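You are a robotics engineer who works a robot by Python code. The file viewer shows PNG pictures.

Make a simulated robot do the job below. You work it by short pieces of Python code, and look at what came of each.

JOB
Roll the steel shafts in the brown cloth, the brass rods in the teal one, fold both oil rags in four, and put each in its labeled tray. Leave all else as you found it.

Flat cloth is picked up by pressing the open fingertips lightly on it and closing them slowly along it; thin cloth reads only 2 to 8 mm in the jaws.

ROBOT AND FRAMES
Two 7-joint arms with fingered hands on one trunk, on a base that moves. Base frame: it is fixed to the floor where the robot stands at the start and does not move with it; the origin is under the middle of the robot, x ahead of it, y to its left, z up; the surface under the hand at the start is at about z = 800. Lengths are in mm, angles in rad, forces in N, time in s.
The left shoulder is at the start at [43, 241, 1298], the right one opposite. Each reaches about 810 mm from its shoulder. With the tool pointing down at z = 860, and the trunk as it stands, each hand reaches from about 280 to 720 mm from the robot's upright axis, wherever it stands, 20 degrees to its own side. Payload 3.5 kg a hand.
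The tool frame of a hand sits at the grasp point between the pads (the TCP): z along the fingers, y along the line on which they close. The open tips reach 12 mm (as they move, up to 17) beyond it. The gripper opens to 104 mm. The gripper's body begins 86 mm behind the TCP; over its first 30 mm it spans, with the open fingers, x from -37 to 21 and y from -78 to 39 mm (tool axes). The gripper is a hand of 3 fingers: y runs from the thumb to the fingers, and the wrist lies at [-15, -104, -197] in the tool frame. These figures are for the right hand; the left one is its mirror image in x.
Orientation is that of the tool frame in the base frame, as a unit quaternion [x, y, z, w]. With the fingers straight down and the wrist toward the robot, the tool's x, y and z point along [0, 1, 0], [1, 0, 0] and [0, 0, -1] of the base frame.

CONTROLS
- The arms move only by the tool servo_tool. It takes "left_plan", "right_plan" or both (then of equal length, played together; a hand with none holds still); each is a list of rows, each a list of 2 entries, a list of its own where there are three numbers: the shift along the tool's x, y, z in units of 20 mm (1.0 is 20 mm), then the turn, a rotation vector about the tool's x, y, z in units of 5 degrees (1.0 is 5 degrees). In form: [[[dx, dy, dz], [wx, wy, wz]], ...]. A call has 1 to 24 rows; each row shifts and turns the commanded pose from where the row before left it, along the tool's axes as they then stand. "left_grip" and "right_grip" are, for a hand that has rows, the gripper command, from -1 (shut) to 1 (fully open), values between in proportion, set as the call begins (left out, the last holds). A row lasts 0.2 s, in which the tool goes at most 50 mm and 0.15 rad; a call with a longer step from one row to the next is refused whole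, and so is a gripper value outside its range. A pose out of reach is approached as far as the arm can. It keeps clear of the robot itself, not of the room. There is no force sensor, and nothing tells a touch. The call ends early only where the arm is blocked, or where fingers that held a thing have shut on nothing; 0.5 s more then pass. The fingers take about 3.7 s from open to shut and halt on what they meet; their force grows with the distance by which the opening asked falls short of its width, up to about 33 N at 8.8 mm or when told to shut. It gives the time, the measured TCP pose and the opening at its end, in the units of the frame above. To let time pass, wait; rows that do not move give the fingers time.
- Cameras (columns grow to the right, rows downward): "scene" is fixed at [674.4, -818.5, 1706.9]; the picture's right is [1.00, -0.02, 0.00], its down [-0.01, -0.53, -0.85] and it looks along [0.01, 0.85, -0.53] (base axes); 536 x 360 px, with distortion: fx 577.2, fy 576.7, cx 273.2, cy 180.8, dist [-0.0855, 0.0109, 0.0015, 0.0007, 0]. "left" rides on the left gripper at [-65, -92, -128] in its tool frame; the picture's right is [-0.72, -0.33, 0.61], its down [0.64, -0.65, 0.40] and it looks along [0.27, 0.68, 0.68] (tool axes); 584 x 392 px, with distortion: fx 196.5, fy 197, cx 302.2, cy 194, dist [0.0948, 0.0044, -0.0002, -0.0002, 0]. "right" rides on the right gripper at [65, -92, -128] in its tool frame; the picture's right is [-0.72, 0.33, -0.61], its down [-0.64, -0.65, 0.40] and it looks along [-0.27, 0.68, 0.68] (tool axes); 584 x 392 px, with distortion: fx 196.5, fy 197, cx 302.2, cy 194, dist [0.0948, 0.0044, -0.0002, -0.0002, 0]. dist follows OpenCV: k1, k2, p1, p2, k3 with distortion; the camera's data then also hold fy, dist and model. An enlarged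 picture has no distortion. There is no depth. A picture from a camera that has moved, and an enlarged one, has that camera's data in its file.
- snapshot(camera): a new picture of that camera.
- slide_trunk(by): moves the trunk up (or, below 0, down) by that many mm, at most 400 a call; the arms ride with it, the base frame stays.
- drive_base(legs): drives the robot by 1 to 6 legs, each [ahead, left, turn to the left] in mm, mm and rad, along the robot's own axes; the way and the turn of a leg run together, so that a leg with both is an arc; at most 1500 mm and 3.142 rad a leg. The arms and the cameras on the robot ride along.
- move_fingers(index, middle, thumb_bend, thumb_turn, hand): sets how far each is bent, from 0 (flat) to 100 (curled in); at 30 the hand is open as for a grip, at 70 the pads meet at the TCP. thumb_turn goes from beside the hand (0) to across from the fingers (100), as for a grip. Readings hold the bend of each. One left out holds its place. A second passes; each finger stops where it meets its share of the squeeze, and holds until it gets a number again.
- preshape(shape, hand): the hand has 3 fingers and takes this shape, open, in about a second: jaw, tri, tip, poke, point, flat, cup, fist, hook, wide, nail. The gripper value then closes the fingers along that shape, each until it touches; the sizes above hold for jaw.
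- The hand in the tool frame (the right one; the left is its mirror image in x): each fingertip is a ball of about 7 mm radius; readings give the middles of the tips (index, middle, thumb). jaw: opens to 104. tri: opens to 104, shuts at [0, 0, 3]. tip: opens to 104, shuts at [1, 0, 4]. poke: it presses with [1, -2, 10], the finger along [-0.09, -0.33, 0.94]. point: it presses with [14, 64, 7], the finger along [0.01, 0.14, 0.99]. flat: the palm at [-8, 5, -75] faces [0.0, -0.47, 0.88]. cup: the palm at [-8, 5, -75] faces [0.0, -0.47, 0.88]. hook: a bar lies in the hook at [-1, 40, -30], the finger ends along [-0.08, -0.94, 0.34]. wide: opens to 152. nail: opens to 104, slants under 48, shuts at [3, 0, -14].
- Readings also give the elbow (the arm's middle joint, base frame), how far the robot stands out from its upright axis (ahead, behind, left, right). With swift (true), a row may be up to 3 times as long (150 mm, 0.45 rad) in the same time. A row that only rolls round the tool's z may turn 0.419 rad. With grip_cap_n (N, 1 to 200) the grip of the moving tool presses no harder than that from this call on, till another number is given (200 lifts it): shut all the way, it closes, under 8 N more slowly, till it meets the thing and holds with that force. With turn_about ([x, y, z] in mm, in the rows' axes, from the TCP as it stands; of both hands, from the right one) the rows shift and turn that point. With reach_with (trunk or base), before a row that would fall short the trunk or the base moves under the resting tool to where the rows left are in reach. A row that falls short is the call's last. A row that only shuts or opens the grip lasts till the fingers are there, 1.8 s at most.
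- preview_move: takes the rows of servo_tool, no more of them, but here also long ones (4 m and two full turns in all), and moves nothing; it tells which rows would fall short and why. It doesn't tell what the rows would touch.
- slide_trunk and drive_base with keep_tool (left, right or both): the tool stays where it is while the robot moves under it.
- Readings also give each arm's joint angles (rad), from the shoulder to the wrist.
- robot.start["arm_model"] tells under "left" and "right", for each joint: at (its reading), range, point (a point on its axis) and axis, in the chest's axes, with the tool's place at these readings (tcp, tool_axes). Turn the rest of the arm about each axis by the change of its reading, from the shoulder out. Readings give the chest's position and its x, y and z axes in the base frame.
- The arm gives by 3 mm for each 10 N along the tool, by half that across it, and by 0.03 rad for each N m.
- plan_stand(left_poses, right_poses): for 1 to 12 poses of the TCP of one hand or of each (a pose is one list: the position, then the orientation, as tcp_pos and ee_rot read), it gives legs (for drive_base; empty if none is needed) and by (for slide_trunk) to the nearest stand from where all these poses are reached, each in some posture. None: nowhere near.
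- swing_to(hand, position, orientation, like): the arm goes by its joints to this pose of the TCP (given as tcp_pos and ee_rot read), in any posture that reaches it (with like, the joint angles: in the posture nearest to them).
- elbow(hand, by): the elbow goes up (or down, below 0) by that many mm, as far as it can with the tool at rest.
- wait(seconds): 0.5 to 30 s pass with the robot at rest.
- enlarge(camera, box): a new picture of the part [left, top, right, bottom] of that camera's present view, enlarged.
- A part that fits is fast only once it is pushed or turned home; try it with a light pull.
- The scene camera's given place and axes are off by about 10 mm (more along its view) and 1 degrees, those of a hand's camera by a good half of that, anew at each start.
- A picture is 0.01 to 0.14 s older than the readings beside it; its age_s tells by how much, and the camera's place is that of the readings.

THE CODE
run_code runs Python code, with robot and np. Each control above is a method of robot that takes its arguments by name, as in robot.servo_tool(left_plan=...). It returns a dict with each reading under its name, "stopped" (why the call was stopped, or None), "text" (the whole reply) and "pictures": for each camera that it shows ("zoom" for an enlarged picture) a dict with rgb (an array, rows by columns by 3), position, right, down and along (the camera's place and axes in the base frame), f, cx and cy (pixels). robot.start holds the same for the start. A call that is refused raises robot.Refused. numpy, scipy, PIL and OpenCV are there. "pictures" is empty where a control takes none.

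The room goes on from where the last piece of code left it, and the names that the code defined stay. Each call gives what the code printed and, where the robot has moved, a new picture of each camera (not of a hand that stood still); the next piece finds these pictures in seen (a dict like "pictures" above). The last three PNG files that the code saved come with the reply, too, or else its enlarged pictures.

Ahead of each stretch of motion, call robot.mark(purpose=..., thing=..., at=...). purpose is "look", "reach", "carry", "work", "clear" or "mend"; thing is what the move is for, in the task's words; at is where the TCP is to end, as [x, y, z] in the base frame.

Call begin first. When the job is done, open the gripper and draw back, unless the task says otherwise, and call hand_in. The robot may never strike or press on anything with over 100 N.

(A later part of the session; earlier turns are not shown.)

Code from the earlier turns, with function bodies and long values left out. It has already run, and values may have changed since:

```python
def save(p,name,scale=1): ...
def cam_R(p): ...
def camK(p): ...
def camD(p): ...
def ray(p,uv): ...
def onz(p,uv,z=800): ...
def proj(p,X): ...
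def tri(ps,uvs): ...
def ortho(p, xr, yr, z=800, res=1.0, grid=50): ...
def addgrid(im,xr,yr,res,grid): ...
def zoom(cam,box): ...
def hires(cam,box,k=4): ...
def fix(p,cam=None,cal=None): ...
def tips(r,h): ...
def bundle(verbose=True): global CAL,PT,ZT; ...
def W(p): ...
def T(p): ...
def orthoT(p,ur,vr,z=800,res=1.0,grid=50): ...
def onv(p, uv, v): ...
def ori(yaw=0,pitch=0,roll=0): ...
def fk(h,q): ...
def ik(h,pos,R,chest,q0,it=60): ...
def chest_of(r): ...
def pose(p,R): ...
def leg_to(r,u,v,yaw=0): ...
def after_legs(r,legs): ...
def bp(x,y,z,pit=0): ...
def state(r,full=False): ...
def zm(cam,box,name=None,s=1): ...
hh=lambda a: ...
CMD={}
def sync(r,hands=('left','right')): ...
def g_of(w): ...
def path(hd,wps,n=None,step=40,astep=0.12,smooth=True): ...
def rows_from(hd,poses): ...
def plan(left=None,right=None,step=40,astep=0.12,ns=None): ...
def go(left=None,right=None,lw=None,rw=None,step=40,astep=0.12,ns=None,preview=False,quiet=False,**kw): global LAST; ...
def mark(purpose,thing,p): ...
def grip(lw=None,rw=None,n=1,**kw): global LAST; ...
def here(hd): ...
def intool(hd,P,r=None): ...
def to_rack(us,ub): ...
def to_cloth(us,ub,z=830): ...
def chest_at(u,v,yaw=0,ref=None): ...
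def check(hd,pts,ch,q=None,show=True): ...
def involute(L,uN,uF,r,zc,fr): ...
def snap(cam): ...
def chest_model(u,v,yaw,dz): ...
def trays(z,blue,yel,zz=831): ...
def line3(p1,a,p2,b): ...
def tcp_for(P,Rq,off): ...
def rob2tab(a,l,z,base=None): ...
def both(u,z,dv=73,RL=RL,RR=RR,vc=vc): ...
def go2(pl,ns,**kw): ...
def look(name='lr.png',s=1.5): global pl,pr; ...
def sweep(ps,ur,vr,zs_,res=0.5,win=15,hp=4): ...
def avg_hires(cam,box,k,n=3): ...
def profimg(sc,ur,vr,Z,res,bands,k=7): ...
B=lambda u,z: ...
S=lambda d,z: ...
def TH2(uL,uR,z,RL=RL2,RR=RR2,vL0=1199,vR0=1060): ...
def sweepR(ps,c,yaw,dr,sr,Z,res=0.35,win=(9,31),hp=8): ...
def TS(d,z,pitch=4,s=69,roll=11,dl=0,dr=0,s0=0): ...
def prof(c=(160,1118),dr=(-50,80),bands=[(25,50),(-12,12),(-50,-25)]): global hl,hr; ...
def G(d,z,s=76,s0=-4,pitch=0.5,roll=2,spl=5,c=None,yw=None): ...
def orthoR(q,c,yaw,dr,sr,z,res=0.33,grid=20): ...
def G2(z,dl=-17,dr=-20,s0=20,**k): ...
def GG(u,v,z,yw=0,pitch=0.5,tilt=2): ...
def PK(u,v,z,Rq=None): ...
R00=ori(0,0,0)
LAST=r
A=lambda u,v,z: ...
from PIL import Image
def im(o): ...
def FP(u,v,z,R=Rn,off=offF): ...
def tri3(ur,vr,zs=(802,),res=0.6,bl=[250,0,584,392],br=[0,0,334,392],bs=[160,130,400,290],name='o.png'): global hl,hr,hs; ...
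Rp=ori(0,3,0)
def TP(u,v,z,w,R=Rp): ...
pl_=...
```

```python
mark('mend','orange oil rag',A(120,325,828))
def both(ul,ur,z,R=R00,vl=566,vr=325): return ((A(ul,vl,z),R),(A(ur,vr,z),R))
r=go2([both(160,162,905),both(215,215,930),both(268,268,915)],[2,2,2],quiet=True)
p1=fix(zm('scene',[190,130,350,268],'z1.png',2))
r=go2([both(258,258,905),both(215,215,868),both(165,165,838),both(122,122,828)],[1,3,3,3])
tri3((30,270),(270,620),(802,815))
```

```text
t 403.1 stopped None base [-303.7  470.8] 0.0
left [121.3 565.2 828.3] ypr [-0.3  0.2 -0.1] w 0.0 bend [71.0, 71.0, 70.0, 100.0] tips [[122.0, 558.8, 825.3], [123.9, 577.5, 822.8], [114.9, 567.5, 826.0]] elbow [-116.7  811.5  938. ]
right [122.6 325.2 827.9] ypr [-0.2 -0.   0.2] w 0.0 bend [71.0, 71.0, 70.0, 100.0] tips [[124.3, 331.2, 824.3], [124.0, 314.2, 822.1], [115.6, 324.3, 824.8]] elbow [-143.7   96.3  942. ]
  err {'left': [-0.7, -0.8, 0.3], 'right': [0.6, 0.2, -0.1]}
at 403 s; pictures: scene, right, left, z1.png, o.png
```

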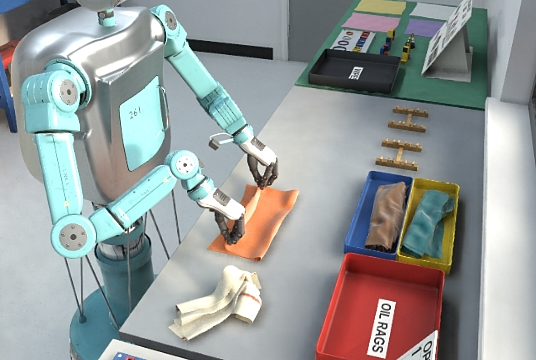

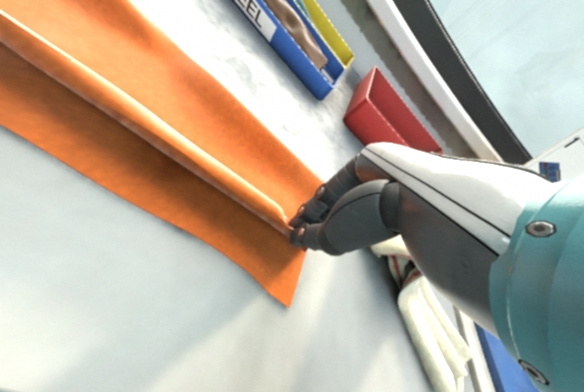

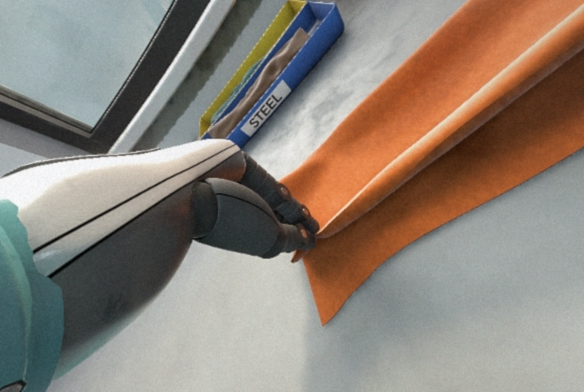

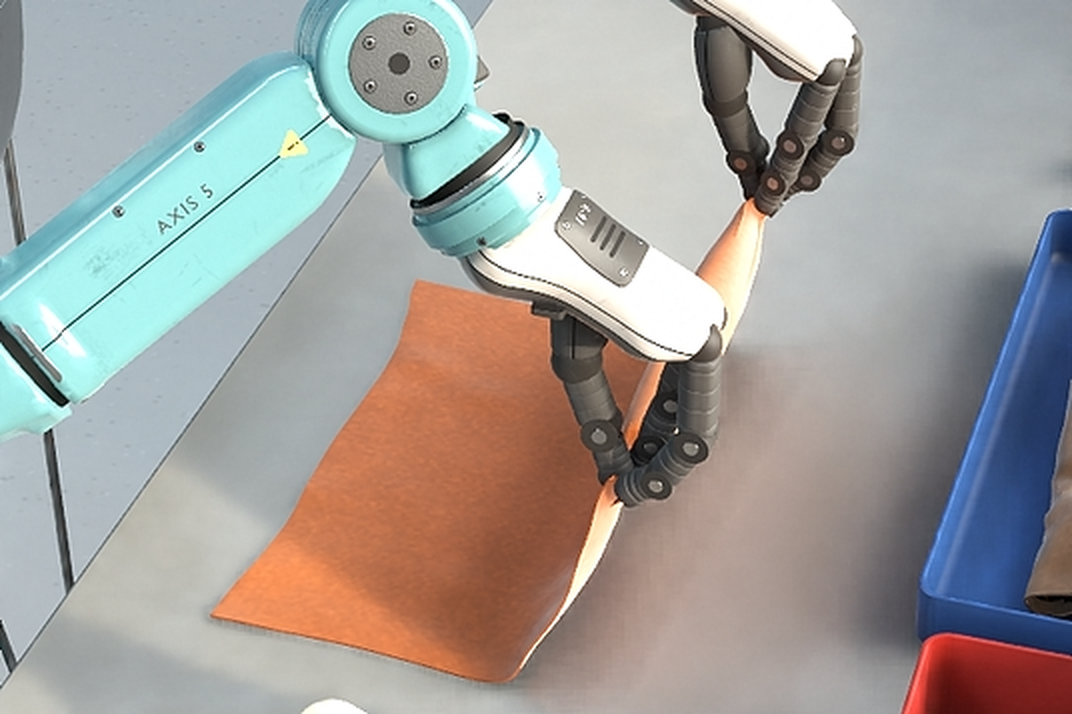

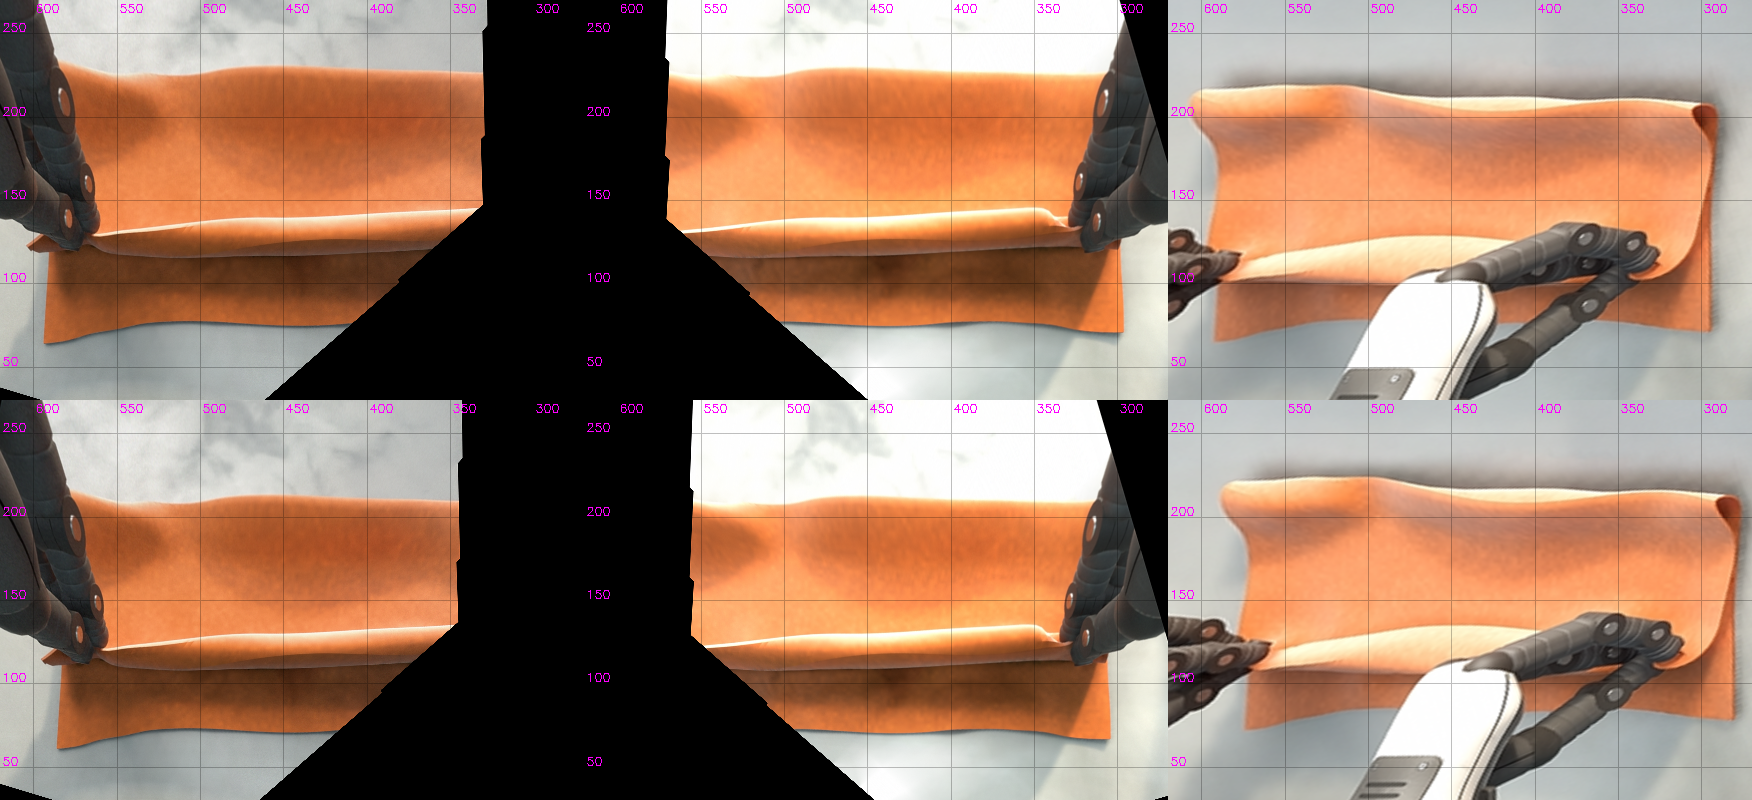

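```python
mark('work','orange oil rag',A(40,330,818))
Rq=ori(0,-5,0); off36=np.array([0,26,3.8])
r=go2([both(92,116,819)],[3],quiet=True)
def F2(ul,ur,z,vl,vr): return (FP(ul,vl,z,Rq,off36),FP(ur,vr,z,Rq,off36))
r=go2([F2(114,138,814,566,325),F2(58,62,813.5,560,335),F2(50,54,840,558,338)],[4,6,2],lw=36,rw=36)
tri3((30,270),(270,620),(802,815))
p1=fix(zm('scene',[190,150,320,268],'z1.png',2))
```

```text
t 407.0 stopped None base [-303.7  470.8] 0.0
left [ 23.6 557.5 846.1] ypr [-0.3 -5.  -0.1] w 35.4 bend [56.0, 56.0, 56.0, 100.0] tips [[47.8, 551.8, 839.6], [47.7, 568.7, 839.7], [-2.5, 558.2, 845.6]] elbow [-149.   806.9  923. ]
right [ 28.5 338.4 845.7] ypr [-0.1 -5.1  0.2] w 35.1 bend [56.0, 56.0, 56.0, 100.0] tips [[52.5, 344.8, 840.4], [52.8, 327.7, 839.2], [2.6, 339.3, 844.9]] elbow [-175.    98.3  933. ]
  err {'left': [-0.9, -0.5, 0.0], 'right': [0.1, 0.4, -0.4]}
at 407 s; pictures: scene, right, left, o.png, z1.png
```

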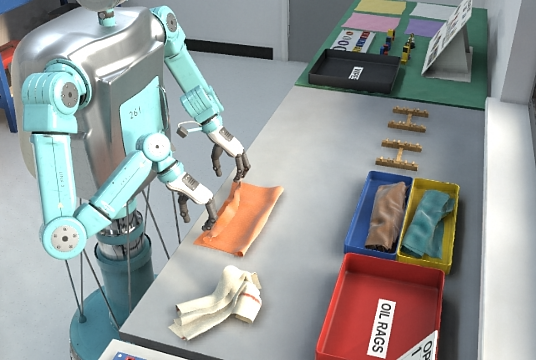

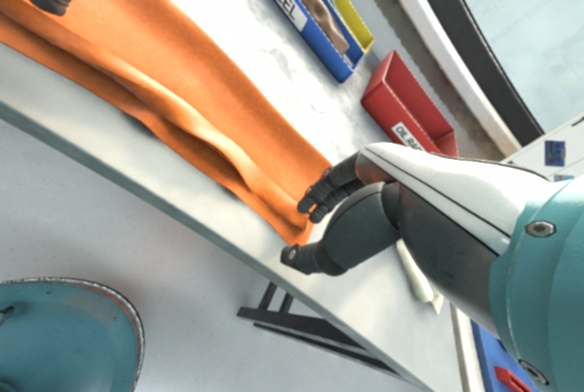

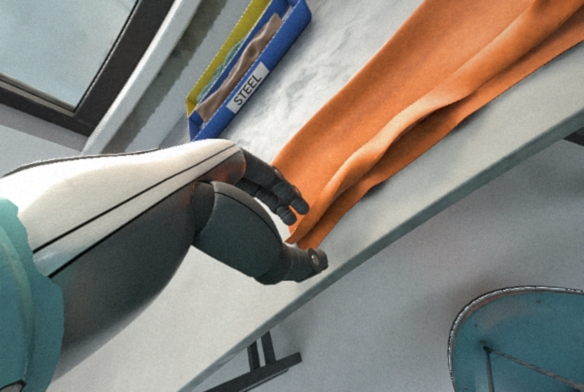

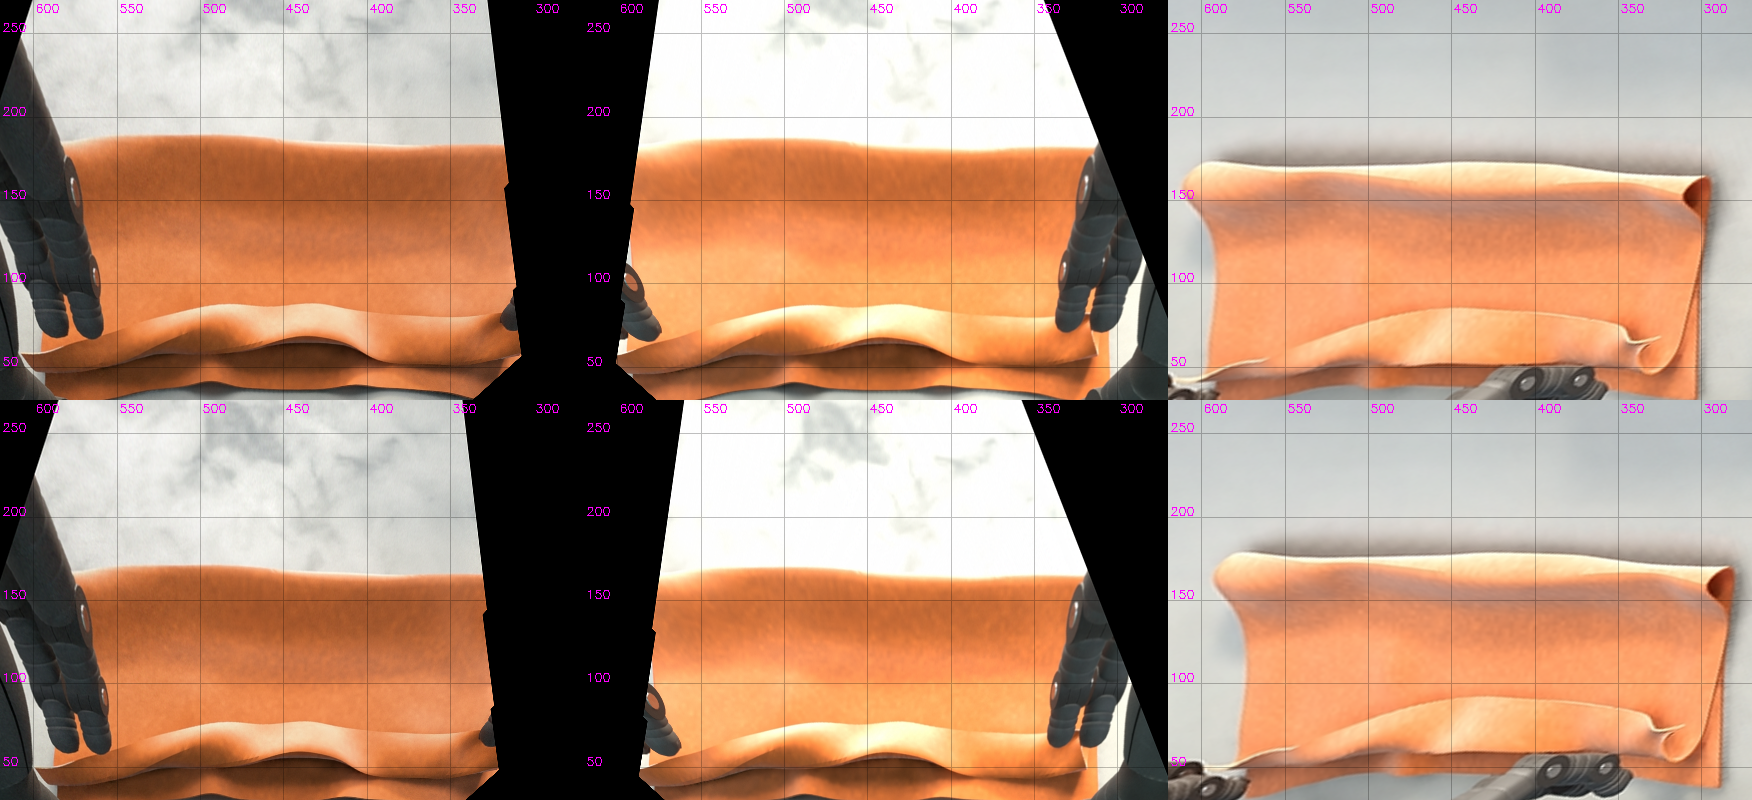

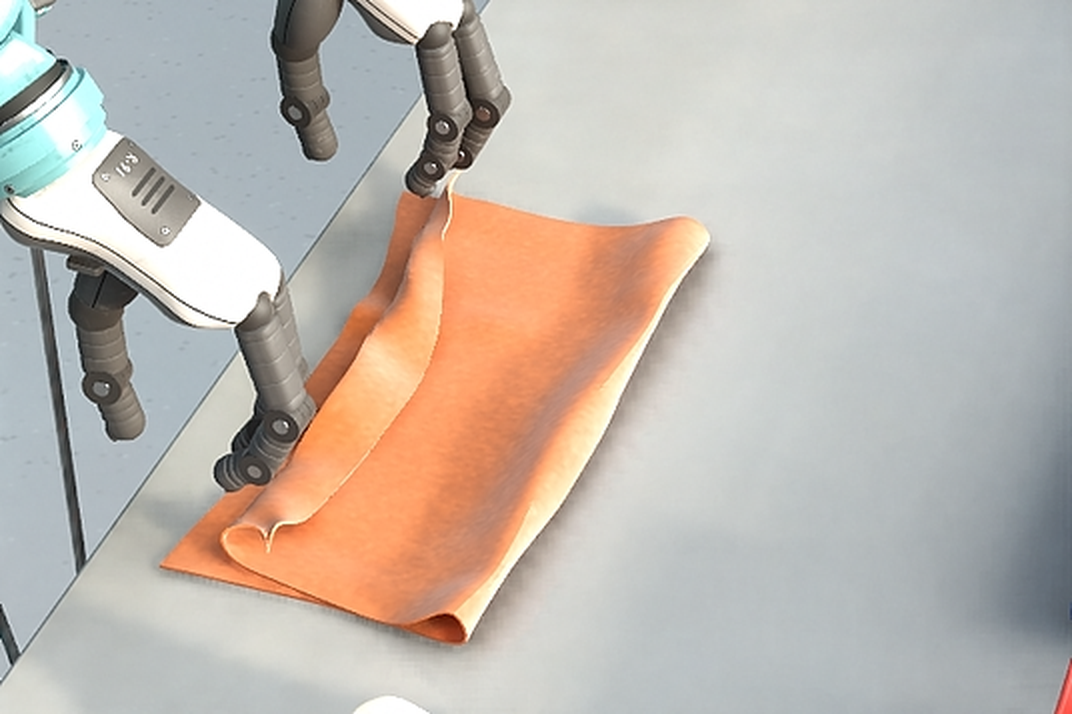

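```python
R2=ori(0,-2,0)
def FW(u,v,z,w,R=R2): return (tcp_for(A(u,v,z),R,np.array([0,w/2+8,3.8])),R)
mark('mend','orange oil rag',FW(142,418,808,104)[0])
L1=(A(45,600,880),R00);L2=(A(70,650,910),R00)
r=go2([(L1,FW(110,390,845,36)),(L2,FW(142,418,828,36)),(L2,FW(142,418,810,36))],[3,2,3],rw=34,lw=50)
r=go(right=[FW(142,418,807.8,104)],ns=[12],rw=104)
tri3((0,240),(270,620),(802,815))
p1=fix(zm('scene',[190,150,320,268],'z1.png',2))
```

```text
t 408.4 stopped None base [-303.7  470.8] 0.0
left [ 45.9 600.3 880.3] ypr [-0.2 -0.   0. ] w 48.0 bend [51.0, 51.0, 52.0, 100.0] tips [[77.9, 594.4, 876.3], [77.3, 610.5, 876.9], [12.4, 601.0, 877.3]] elbow [-142.3  846.1  942. ]
right [100.8 404.  841.6] ypr [-0.1 -2.1 -0. ] w 34.5 bend [57.0, 57.0, 57.0, 100.0] tips [[125.5, 410.2, 837.2], [125.2, 393.0, 836.9], [76.3, 403.0, 839.8]] elbow [-119.3  167.   925. ]
  err {'left': [-24.1, -49.7, -29.7], 'right': [-15.4, -14.0, 26.9]}
t 411.1 stopped None base [-303.7  470.8] 0.0
left [ 45.6 600.2 880.1] ypr [-0.2 -0.   0. ] w 48.0 bend [51.0, 51.0, 52.0, 100.0] tips [[77.6, 594.3, 876.1], [77.1, 610.4, 876.7], [12.1, 601.0, 877.1]] elbow [-142.3  846.1  942. ]
right [ 67.3 404.2 840.5] ypr [-0.1 -1.9  0.1] w 101.7 bend [31.0, 30.0, 30.0, 97.0] tips [[125.1, 411.2, 834.8], [125.2, 392.8, 835.0], [8.2, 404.4, 841.0]] elbow [-136.9  159.9  920. ]
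  err {'right': [-14.8, -13.8, 26.8]}
at 411 s; pictures: scene, right, left, o.png, z1.png
```

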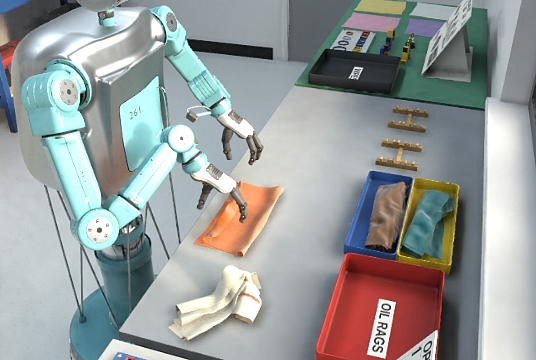

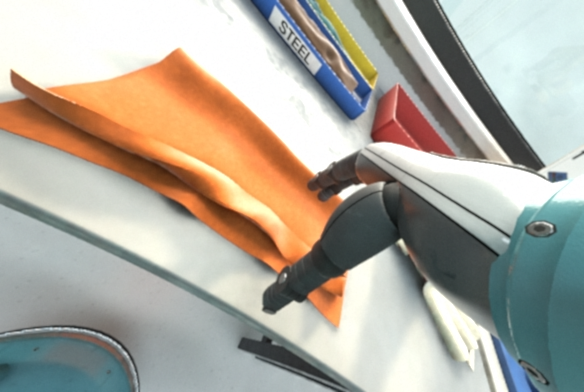

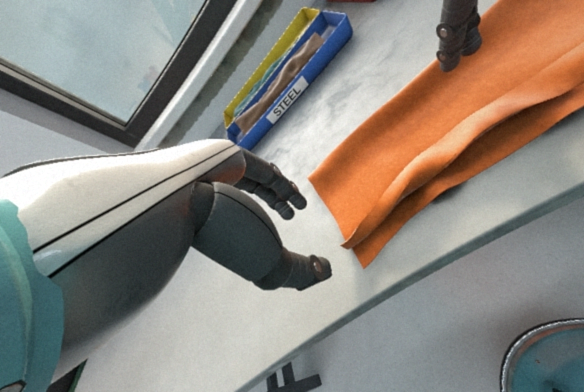

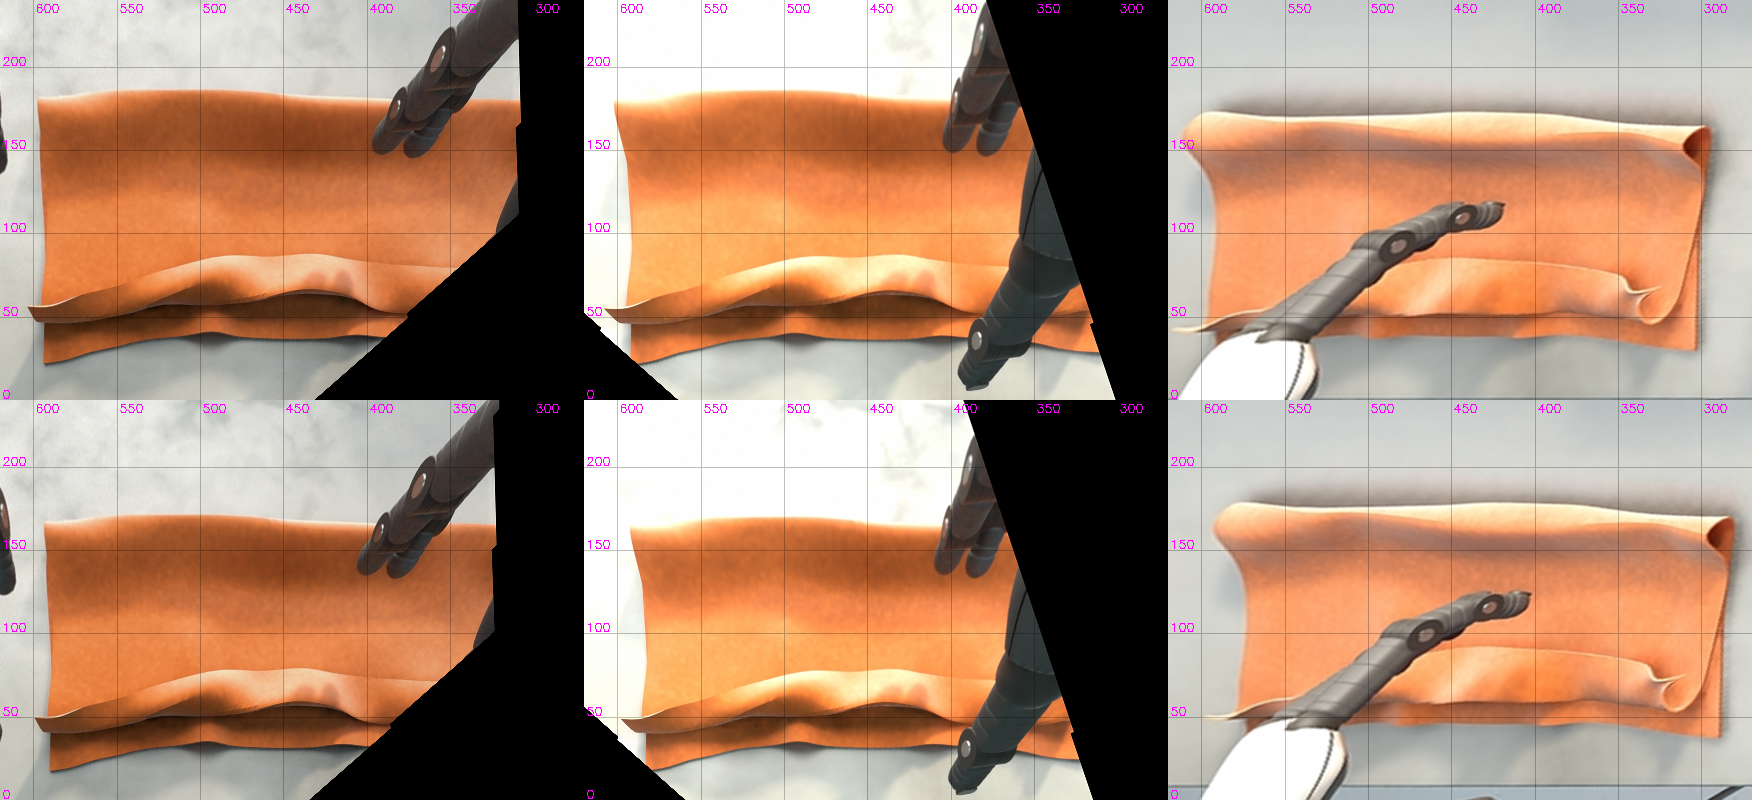

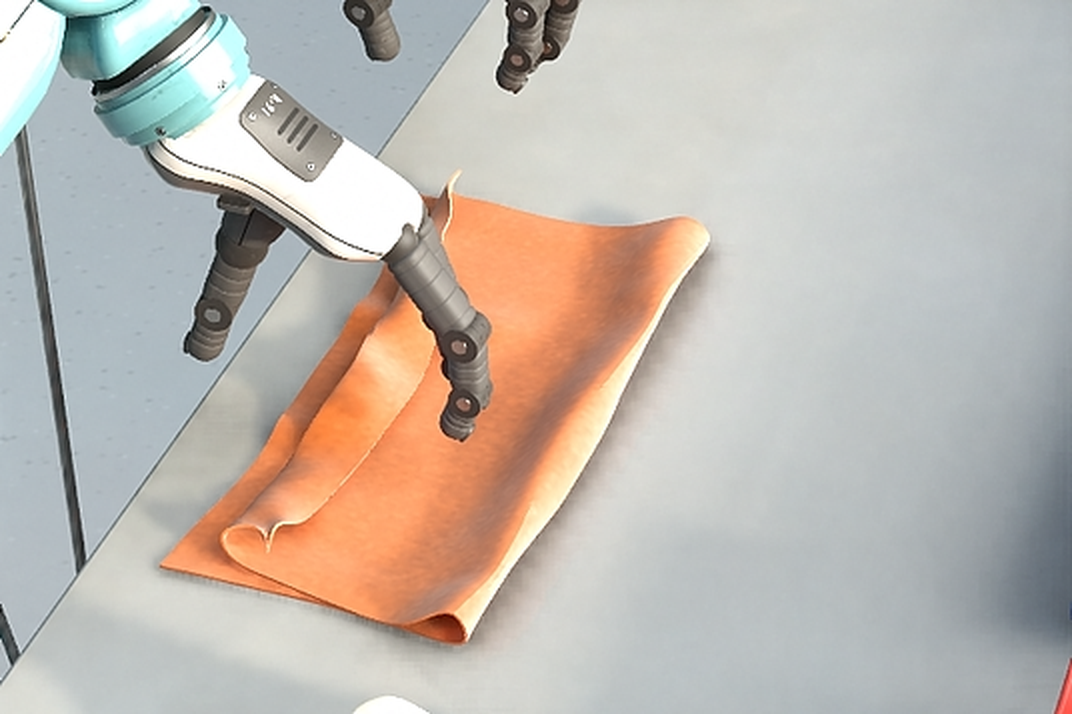

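```python
print(LAST['text'][:1500])
sync(LAST)
print(np.round(LAST['left_joints'],2) if 'left_joints' in LAST else [k for k in LAST.keys()])
r=go(left=[L2],ns=[2],preview=True)
print(r['text'] if isinstance(r,dict) else r)
r=go(right=[FW(142,418,828,36),FW(142,418,810,36),FW(142,418,807.8,104)],ns=[2,3,4],preview=True)
print(r['text'] if isinstance(r,dict) else r)
```

```text
t: 411.1
left_tcp_pos: [605.2, 569.5, 880.1]
left_ee_rot: [0.815, 0.58, 0.0, 0.0]
left_gripper_width: 48.0
left_shape: jaw
left_bend: [51.0, 51.0, 52.0, 100.0]
left_fingertips: [[-5.8, 32.0, 4.0], [10.3, 31.4, 3.4], [0.6, -33.5, 3.0]]
left_joint angles: [0.421, 0.529, -0.887, 2.512, 0.03, -1.88, 0.998]
left_elbow: [507.0, 863.0, 942.0]
right_tcp_pos: [562.3, 377.0, 840.5]
right_ee_rot: [0.814, 0.581, -0.009, -0.014]
right_gripper_width: 101.7
right_shape: jaw
right_bend: [31.0, 30.0, 30.0, 97.0]
right_fingertips: [[7.1, 57.9, 3.8], [-11.3, 58.0, 3.6], [0.1, -59.1, 1.5]]
right_joint angles: [0.417, 0.316, -0.948, 2.253, -0.093, -1.81, 0.963]
right_elbow: [290.0, 212.0, 920.0]
right joints allow a turn about the tool's z of: [0.524, -4.538]
trunk travel left (down, up): [-294.0, 460.0]
robot x, y, heading: [232.8, 560.1, -0.329]
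stands out: [450.0, 240.0, 450.0, 380.0]
chest position: [278.4, 545.9, 1199.9]
chest axes: [[0.9387, -0.3184, -0.1322], [0.3212, 0.947, 0.0], [0.1252, -0.0425, 0.9912]]
['stopped', 'text', 't', 'left_tcp_pos', 'left_ee_rot', 'left_gripper_width', 'left_shape', 'left_bend', 'left_fingertips', 'left_joint angles', 'left_elbow', 'right_tcp_pos', 'right_ee_rot', 'right_gripper_width', 'right_shape', 'right_bend', 'right_fingertips', 'right_joint angles', 'right_elbow', "right joints allow a turn about the tool's z of", 'trunk travel left (down, up)', 'robot x, y, heading', 'stands out', 'chest position', 'chest axes', 'pictures']
left hand would fall short: row 1, 2 (row 1: joint 4 at its end (1 is at the shoulder); short by 22.0 mm and 0.0 rad; the last pose is in reach with the trunk moved by 50.0 mm; with reach_with the robot looks for a place from which the rows are in reach)
left fingertips at the last pose, as now bent (base frame): [[673.0, 593.0, 906.0], [678.0, 609.0, 906.0], [613.0, 619.0, 907.0]]
left hand would fall short: row 1, 2 (row 1: joint 4 at its end (1 is at the shoulder); short by 22.0 mm and 0.0 rad; the last pose is in reach with the trunk moved by 50.0 mm; with reach_with the robot looks for a place from which the rows are in reach)
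left fingertips at the last pose, as now bent (base frame): [[673.0, 593.0, 906.0], [678.0, 609.0, 906.0], [613.0, 619.0, 907.0]]
every row is in reach
right fingertips at the last pose, as now bent (base frame): [[637.0, 373.0, 808.0], [631.0, 356.0, 807.0], [524.0, 404.0, 814.0]]
every row is in reach
right fingertips at the last pose, as now bent (base frame): [[637.0, 373.0, 808.0], [631.0, 356.0, 807.0], [524.0, 404.0, 814.0]]
at 411 s; pictures: scene
```

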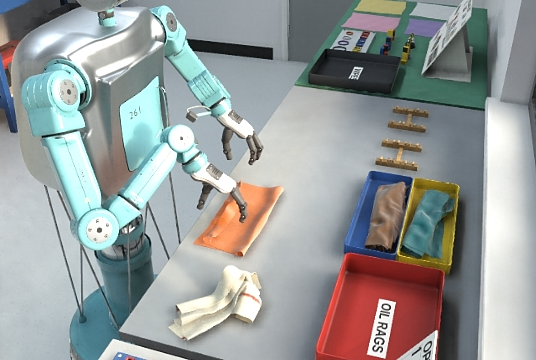

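```python
import io,contextlib,copy
def G(left=None,right=None,ns=None,**kw):
    with contextlib.redirect_stdout(io.StringIO()):
        pv=go(left=left,right=right,ns=ns,preview=True)
    if 'fall short' in pv['text']: raise RuntimeError(pv['text'])
    r=go(left=left,right=right,ns=ns,**kw)
    if 'short' in r['text'] or r['stopped']: raise RuntimeError(r['text'][:400])
    return r
def G2(pl,ns,**kw): return G(left=[x[0] for x in pl],right=[x[1] for x in pl],ns=ns,**kw)
print(np.round(CMD['right'][0]) if isinstance(CMD['right'],(tuple,list)) else CMD['right'])
mark('mend','orange oil rag',FW(144,418,808,104)[0])
r=G(right=[FW(144,418,830,36),FW(144,418,810,36)],ns=[8,4],rw=36)
r=G(right=[FW(144,418,807.8,104)],ns=[12],rw=104)
tri3((0,240),(270,620),(802,815))
p1=fix(zm('scene',[190,150,320,268],'z1.png',2))
```

```text
[562. 377. 840.]
t 413.9 stopped None base [-303.7  470.8] 0.0
left [ 45.7 600.2 880.1] ypr [-0.2 -0.   0. ] w 48.0 bend [51.0, 51.0, 52.0, 100.0] tips [[77.7, 594.3, 876.1], [77.2, 610.4, 876.7], [12.2, 601.0, 877.1]] elbow [-142.3  846.1  942. ]
right [118.1 418.  814.7] ypr [-0.1 -2.   0.2] w 36.6 bend [57.0, 56.0, 56.0, 100.0] tips [[143.4, 424.4, 809.8], [143.4, 406.0, 809.9], [91.8, 417.6, 812.2]] elbow [-117.4  177.2  923. ]
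  err {'right': [-0.0, -0.0, -0.0]}
t 416.5 stopped None base [-303.7  470.8] 0.0
left [ 45.5 600.3 880.1] ypr [-0.2 -0.   0. ] w 48.0 bend [51.0, 51.0, 52.0, 100.0] tips [[77.5, 594.3, 876.1], [76.9, 610.4, 876.7], [12.0, 601.0, 877.1]] elbow [-142.3  846.1  942. ]
right [ 85.3 417.6 814.5] ypr [-0.1 -1.5  0.1] w 96.0 bend [30.0, 30.0, 35.0, 97.0] tips [[143.0, 424.0, 809.7], [144.0, 406.5, 808.5], [26.6, 417.9, 815.0]] elbow [-134.7  169.1  918. ]
  err {'right': [1.1, -0.4, 0.8]}
at 423 s; pictures: scene, right, o.png, z1.png
```

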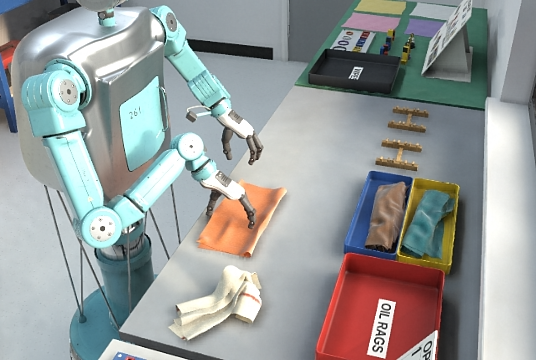

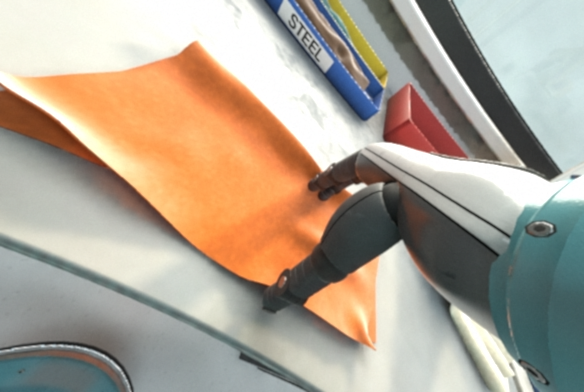

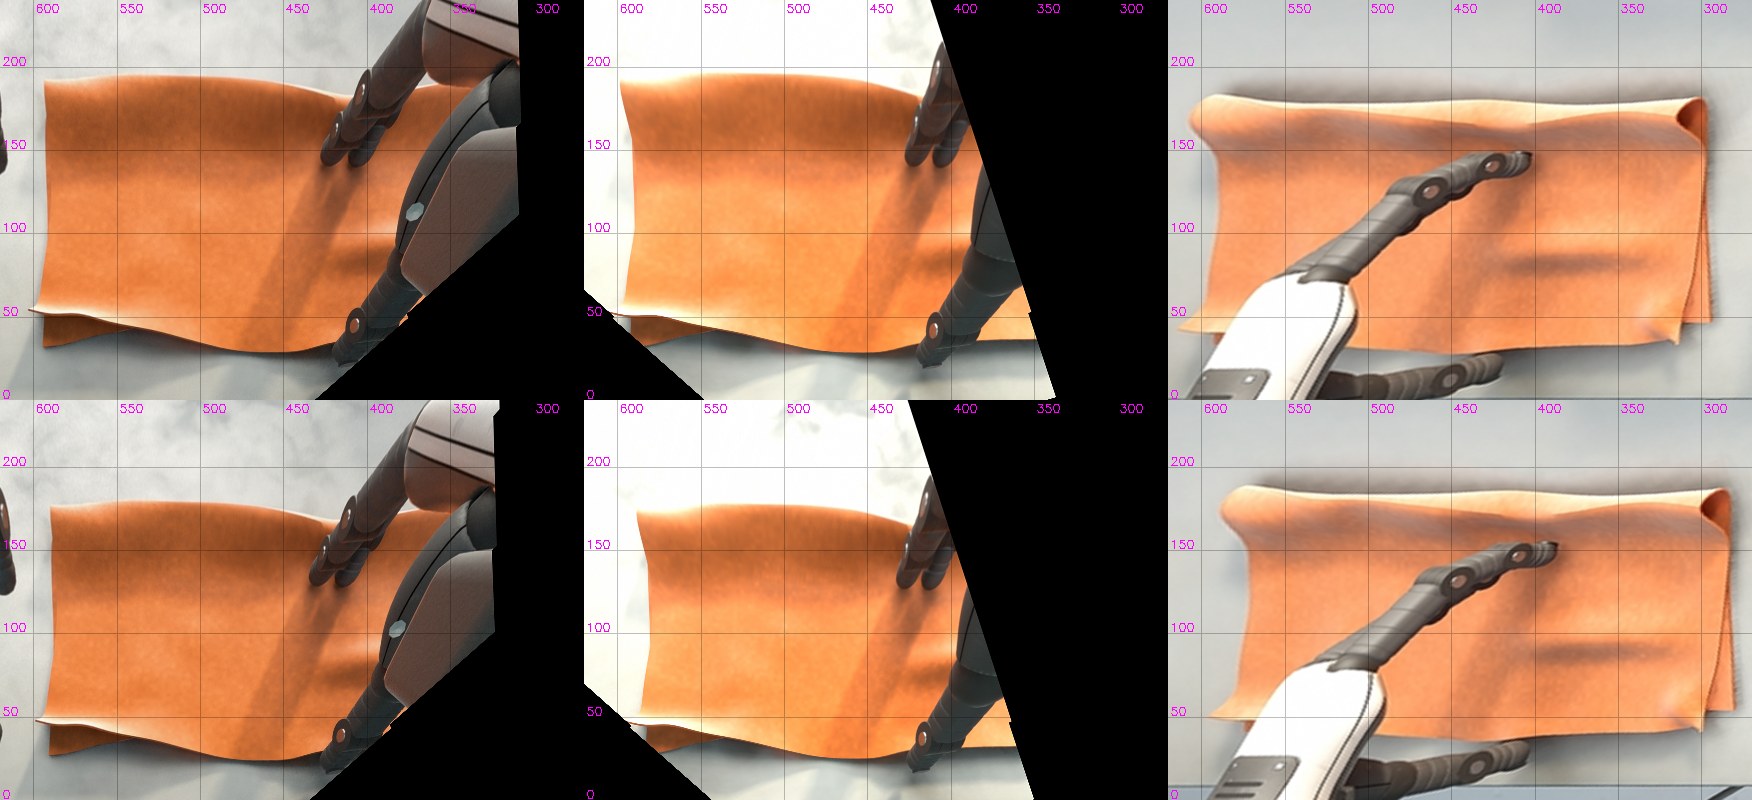

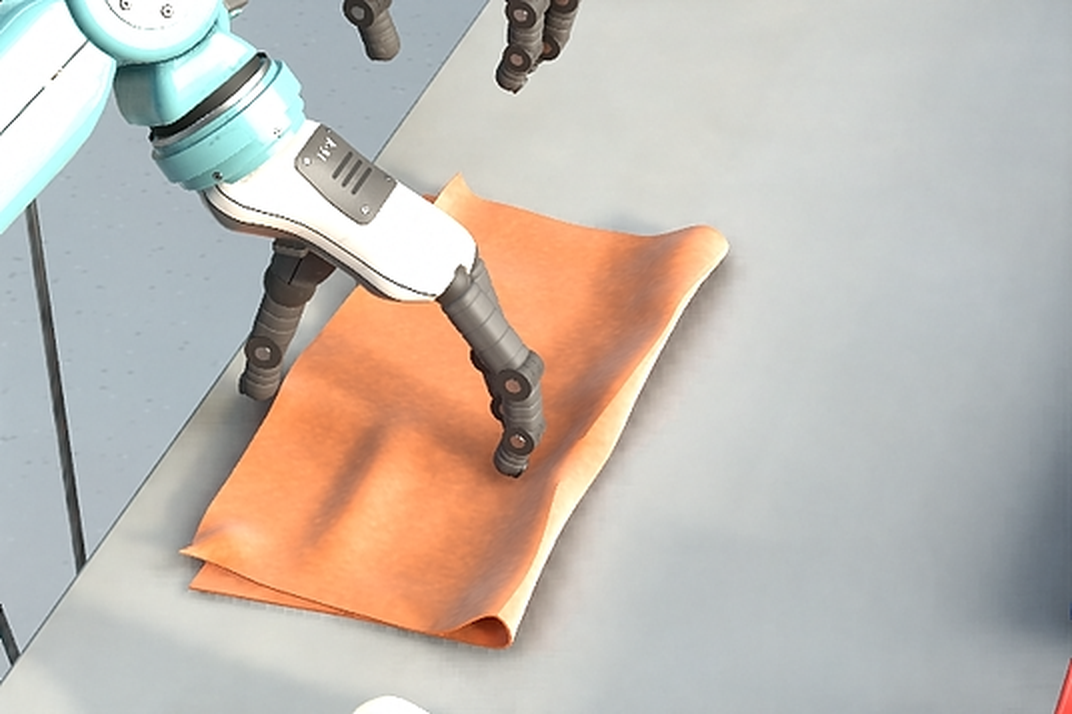

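```python
R90=ori(90,0.7,0)
mark('reach','orange oil rag',A(114,446,811))
r=G(right=[(A(90,420,838),ori(8,-1,0)),(A(114,444,850),ori(80,0,0)),(A(114,446,828),R90)],ns=[2,9,2],rw=88)
p1=fix(zm('scene',[190,150,320,268],'z1.png',2))
hr=fix(hires('right',[0,0,584,392],2))
Image.fromarray(im(orthoT(hr,(0,240),(270,620),z=803,res=0.5)).astype('uint8')).save('o.png')
```

```text
t 426.3 stopped None base [-303.7  470.8] 0.0
left [ 45.7 600.  880.5] ypr [-0.2 -0.   0. ] w 48.0 bend [51.0, 51.0, 52.0, 100.0] tips [[77.7, 594.1, 876.5], [77.1, 610.2, 877.1], [12.2, 600.8, 877.5]] elbow [-142.3  846.1  942. ]
right [114.1 445.7 827. ] ypr [90.1  0.7  0.2] w 86.4 bend [36.0, 36.0, 37.0, 98.0] tips [[108.6, 496.9, 823.8], [124.7, 495.9, 823.5], [114.0, 393.5, 823.3]] elbow [-39.2 118.3 996. ]
  err {'right': [0.1, -0.3, -1.0]}
at 426 s; pictures: scene, right, z1.png, o.png
```

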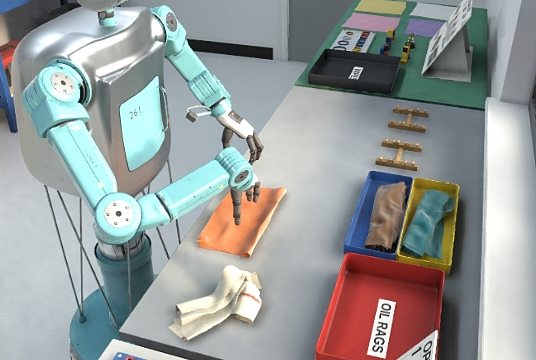

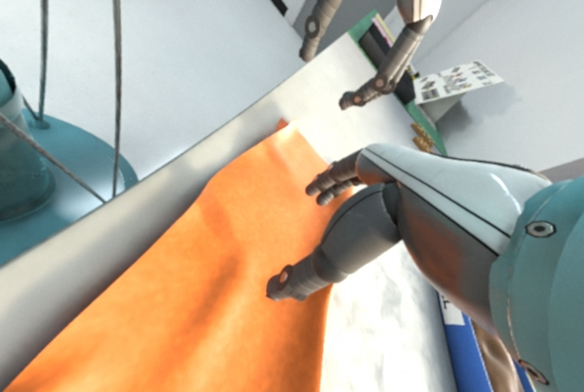

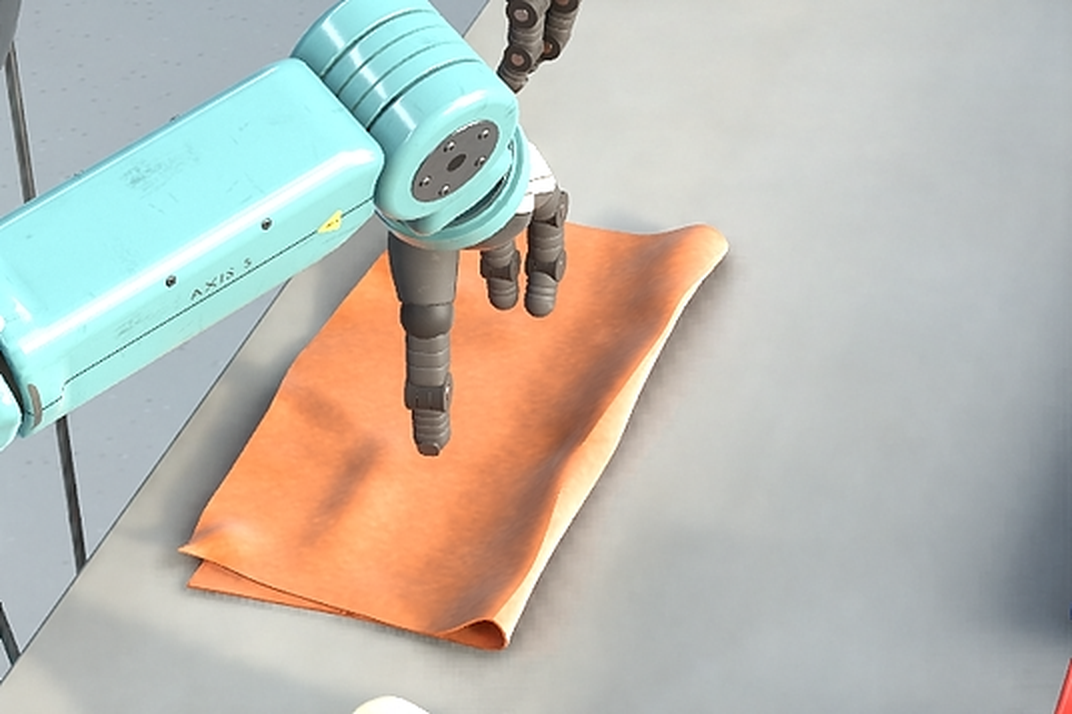

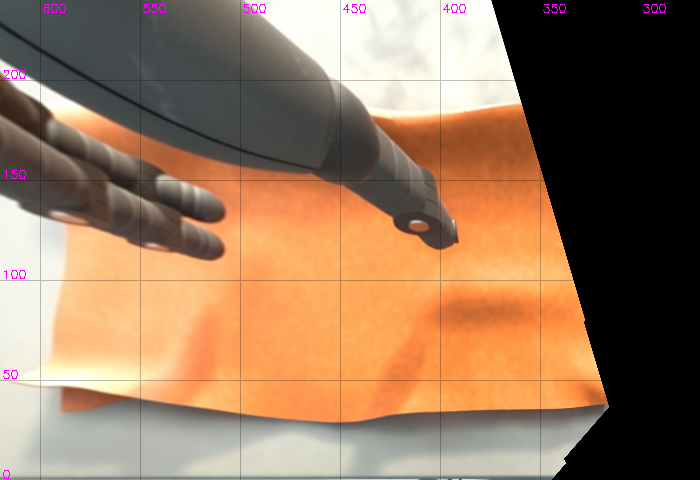

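```python
mark('work','orange oil rag',A(114,445,812))
r=G(right=[(A(114,445,816),R90),(A(114,445,810.6),R90)],ns=[1,2])
r=G(right=[(A(114,445,811),R90),(A(114,445,812.5),R90),(A(114,445,813),R90)],ns=[7,7,4],rw=0,grip_cap_n=25)
print(r['right_fingertips'])
p1=fix(zm('scene',[190,150,320,268],'z1.png',2))
p2=fix(zm('left',[300,0,584,260],'z2.png',2))
```

```text
t 427.1 stopped None base [-303.7  470.8] 0.0
left [ 45.5 600.1 880.6] ypr [-0.2 -0.   0. ] w 48.0 bend [51.0, 51.0, 52.0, 100.0] tips [[77.4, 594.1, 876.6], [76.9, 610.2, 877.2], [12.0, 600.8, 877.6]] elbow [-142.3  846.1  942. ]
right [114.3 445.5 812.1] ypr [90.   0.9  0.2] w 86.1 bend [36.0, 36.0, 37.0, 98.0] tips [[108.9, 496.8, 809.1], [125.0, 495.8, 808.9], [114.1, 393.4, 808.2]] elbow [-43.6 118.9 992. ]
  err {'right': [0.3, 0.5, 1.5]}
t 434.5 stopped None base [-303.7  470.8] 0.0
left [ 45.6 600.1 880.5] ypr [-0.2 -0.   0. ] w 48.0 bend [51.0, 51.0, 52.0, 100.0] tips [[77.5, 594.2, 876.5], [77.0, 610.3, 877.1], [12.1, 600.8, 877.5]] elbow [-142.3  846.1  942. ]
right [114.4 445.4 813.6] ypr [90.1  0.6  0.1] w 0.0 bend [71.0, 72.0, 66.0, 100.0] tips [[108.3, 444.7, 810.5], [121.5, 445.6, 811.6], [115.3, 430.3, 810.0]] elbow [-42.7 119.2 992. ]
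  err {'right': [0.4, 0.4, 0.6]}
[[6.1, -0.8, 3.1], [-7.1, 0.1, 2.0], [-0.9, -15.2, 3.4]]
at 435 s; pictures: scene, right, z1.png, z2.png
```

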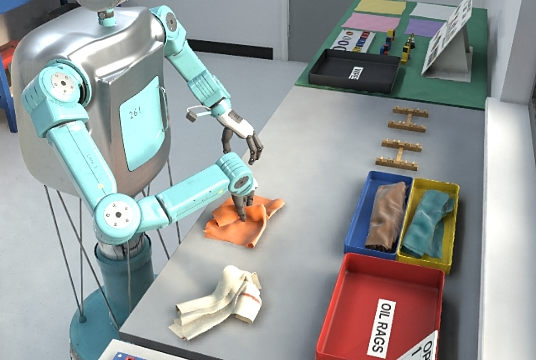

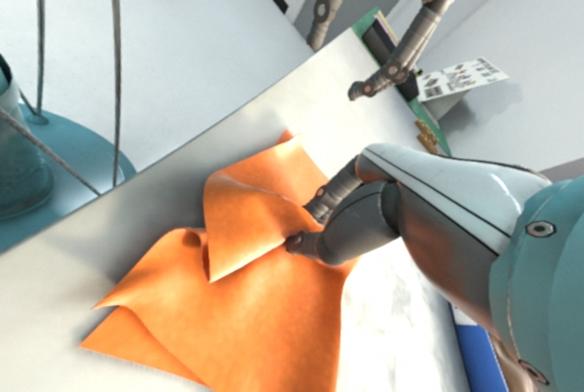

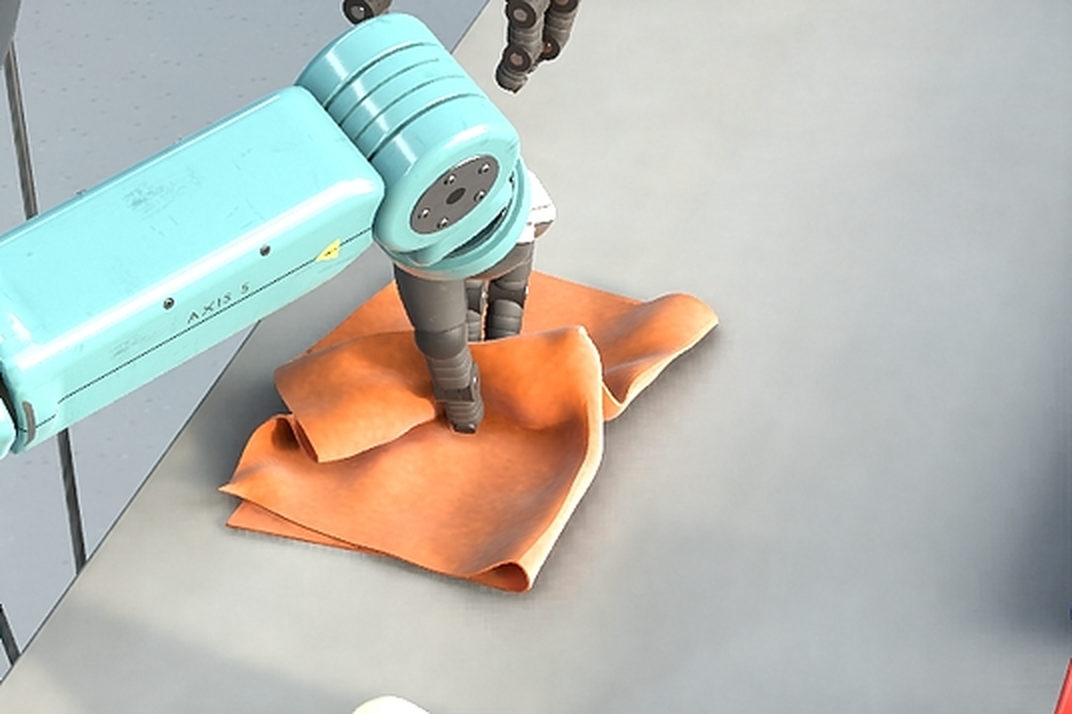

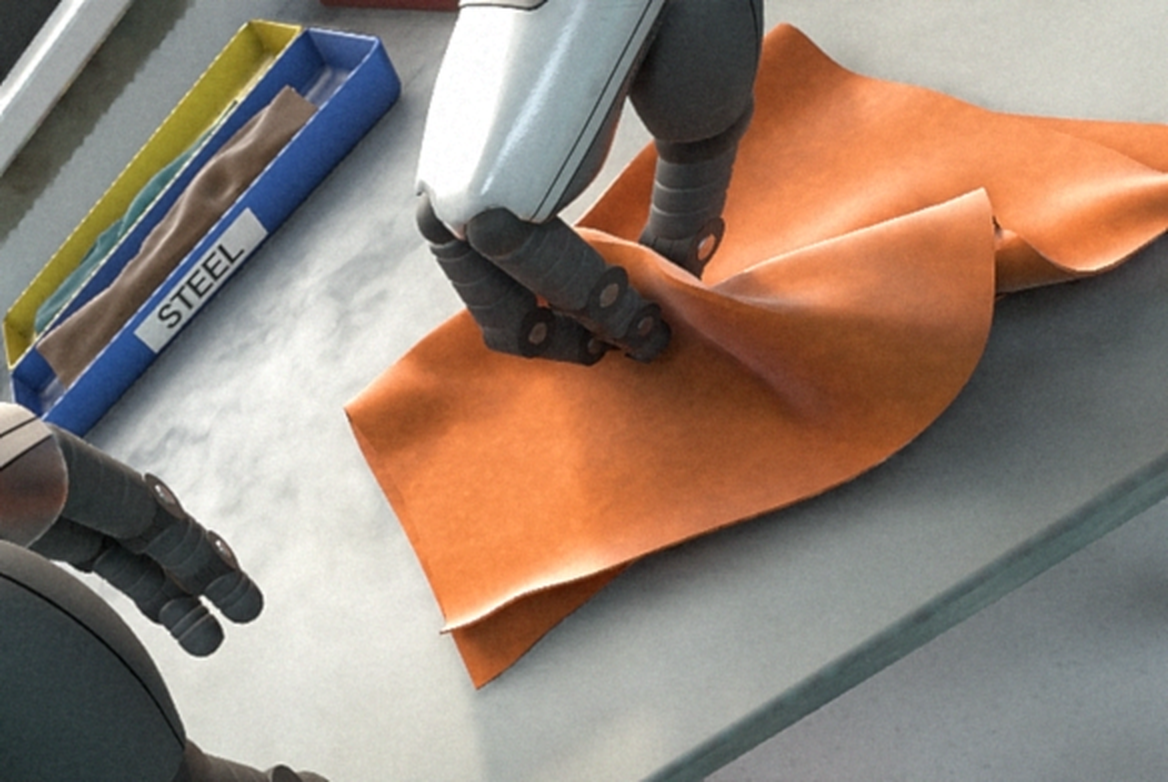

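```python
mark('carry','orange oil rag',A(140,440,965))
r=G(right=[(A(114,442,840),R90),(A(120,440,900),R90),(A(140,440,965),R90)],ns=[3,4,4],grip_cap_n=30)
print(r['right_fingertips'])
p1=fix(zm('scene',[190,130,340,268],'z1.png',2))
p2=fix(zm('left',[250,0,584,260],'z2.png',2))
```

```text
t 437.1 stopped None base [-303.7  470.8] 0.0
left [ 45.7 600.1 880.4] ypr [-0.2 -0.   0. ] w 48.0 bend [51.0, 51.0, 52.0, 100.0] tips [[77.7, 594.2, 876.4], [77.2, 610.3, 877.0], [12.2, 600.9, 877.4]] elbow [-142.3  846.1  942. ]
right [140.4 439.6 964.4] ypr [90.   0.7  0.2] w 0.0 bend [71.0, 72.0, 67.0, 100.0] tips [[134.3, 438.9, 961.3], [152.1, 439.9, 960.8], [142.6, 427.1, 960.7]] elbow [   7.3  121.5 1053. ]
  err {'right': [0.4, -0.4, -0.6]}
[[6.1, -0.8, 3.1], [-11.7, 0.2, 3.6], [-2.2, -12.6, 3.5]]
at 438 s; pictures: scene, right, z1.png, z2.png
```

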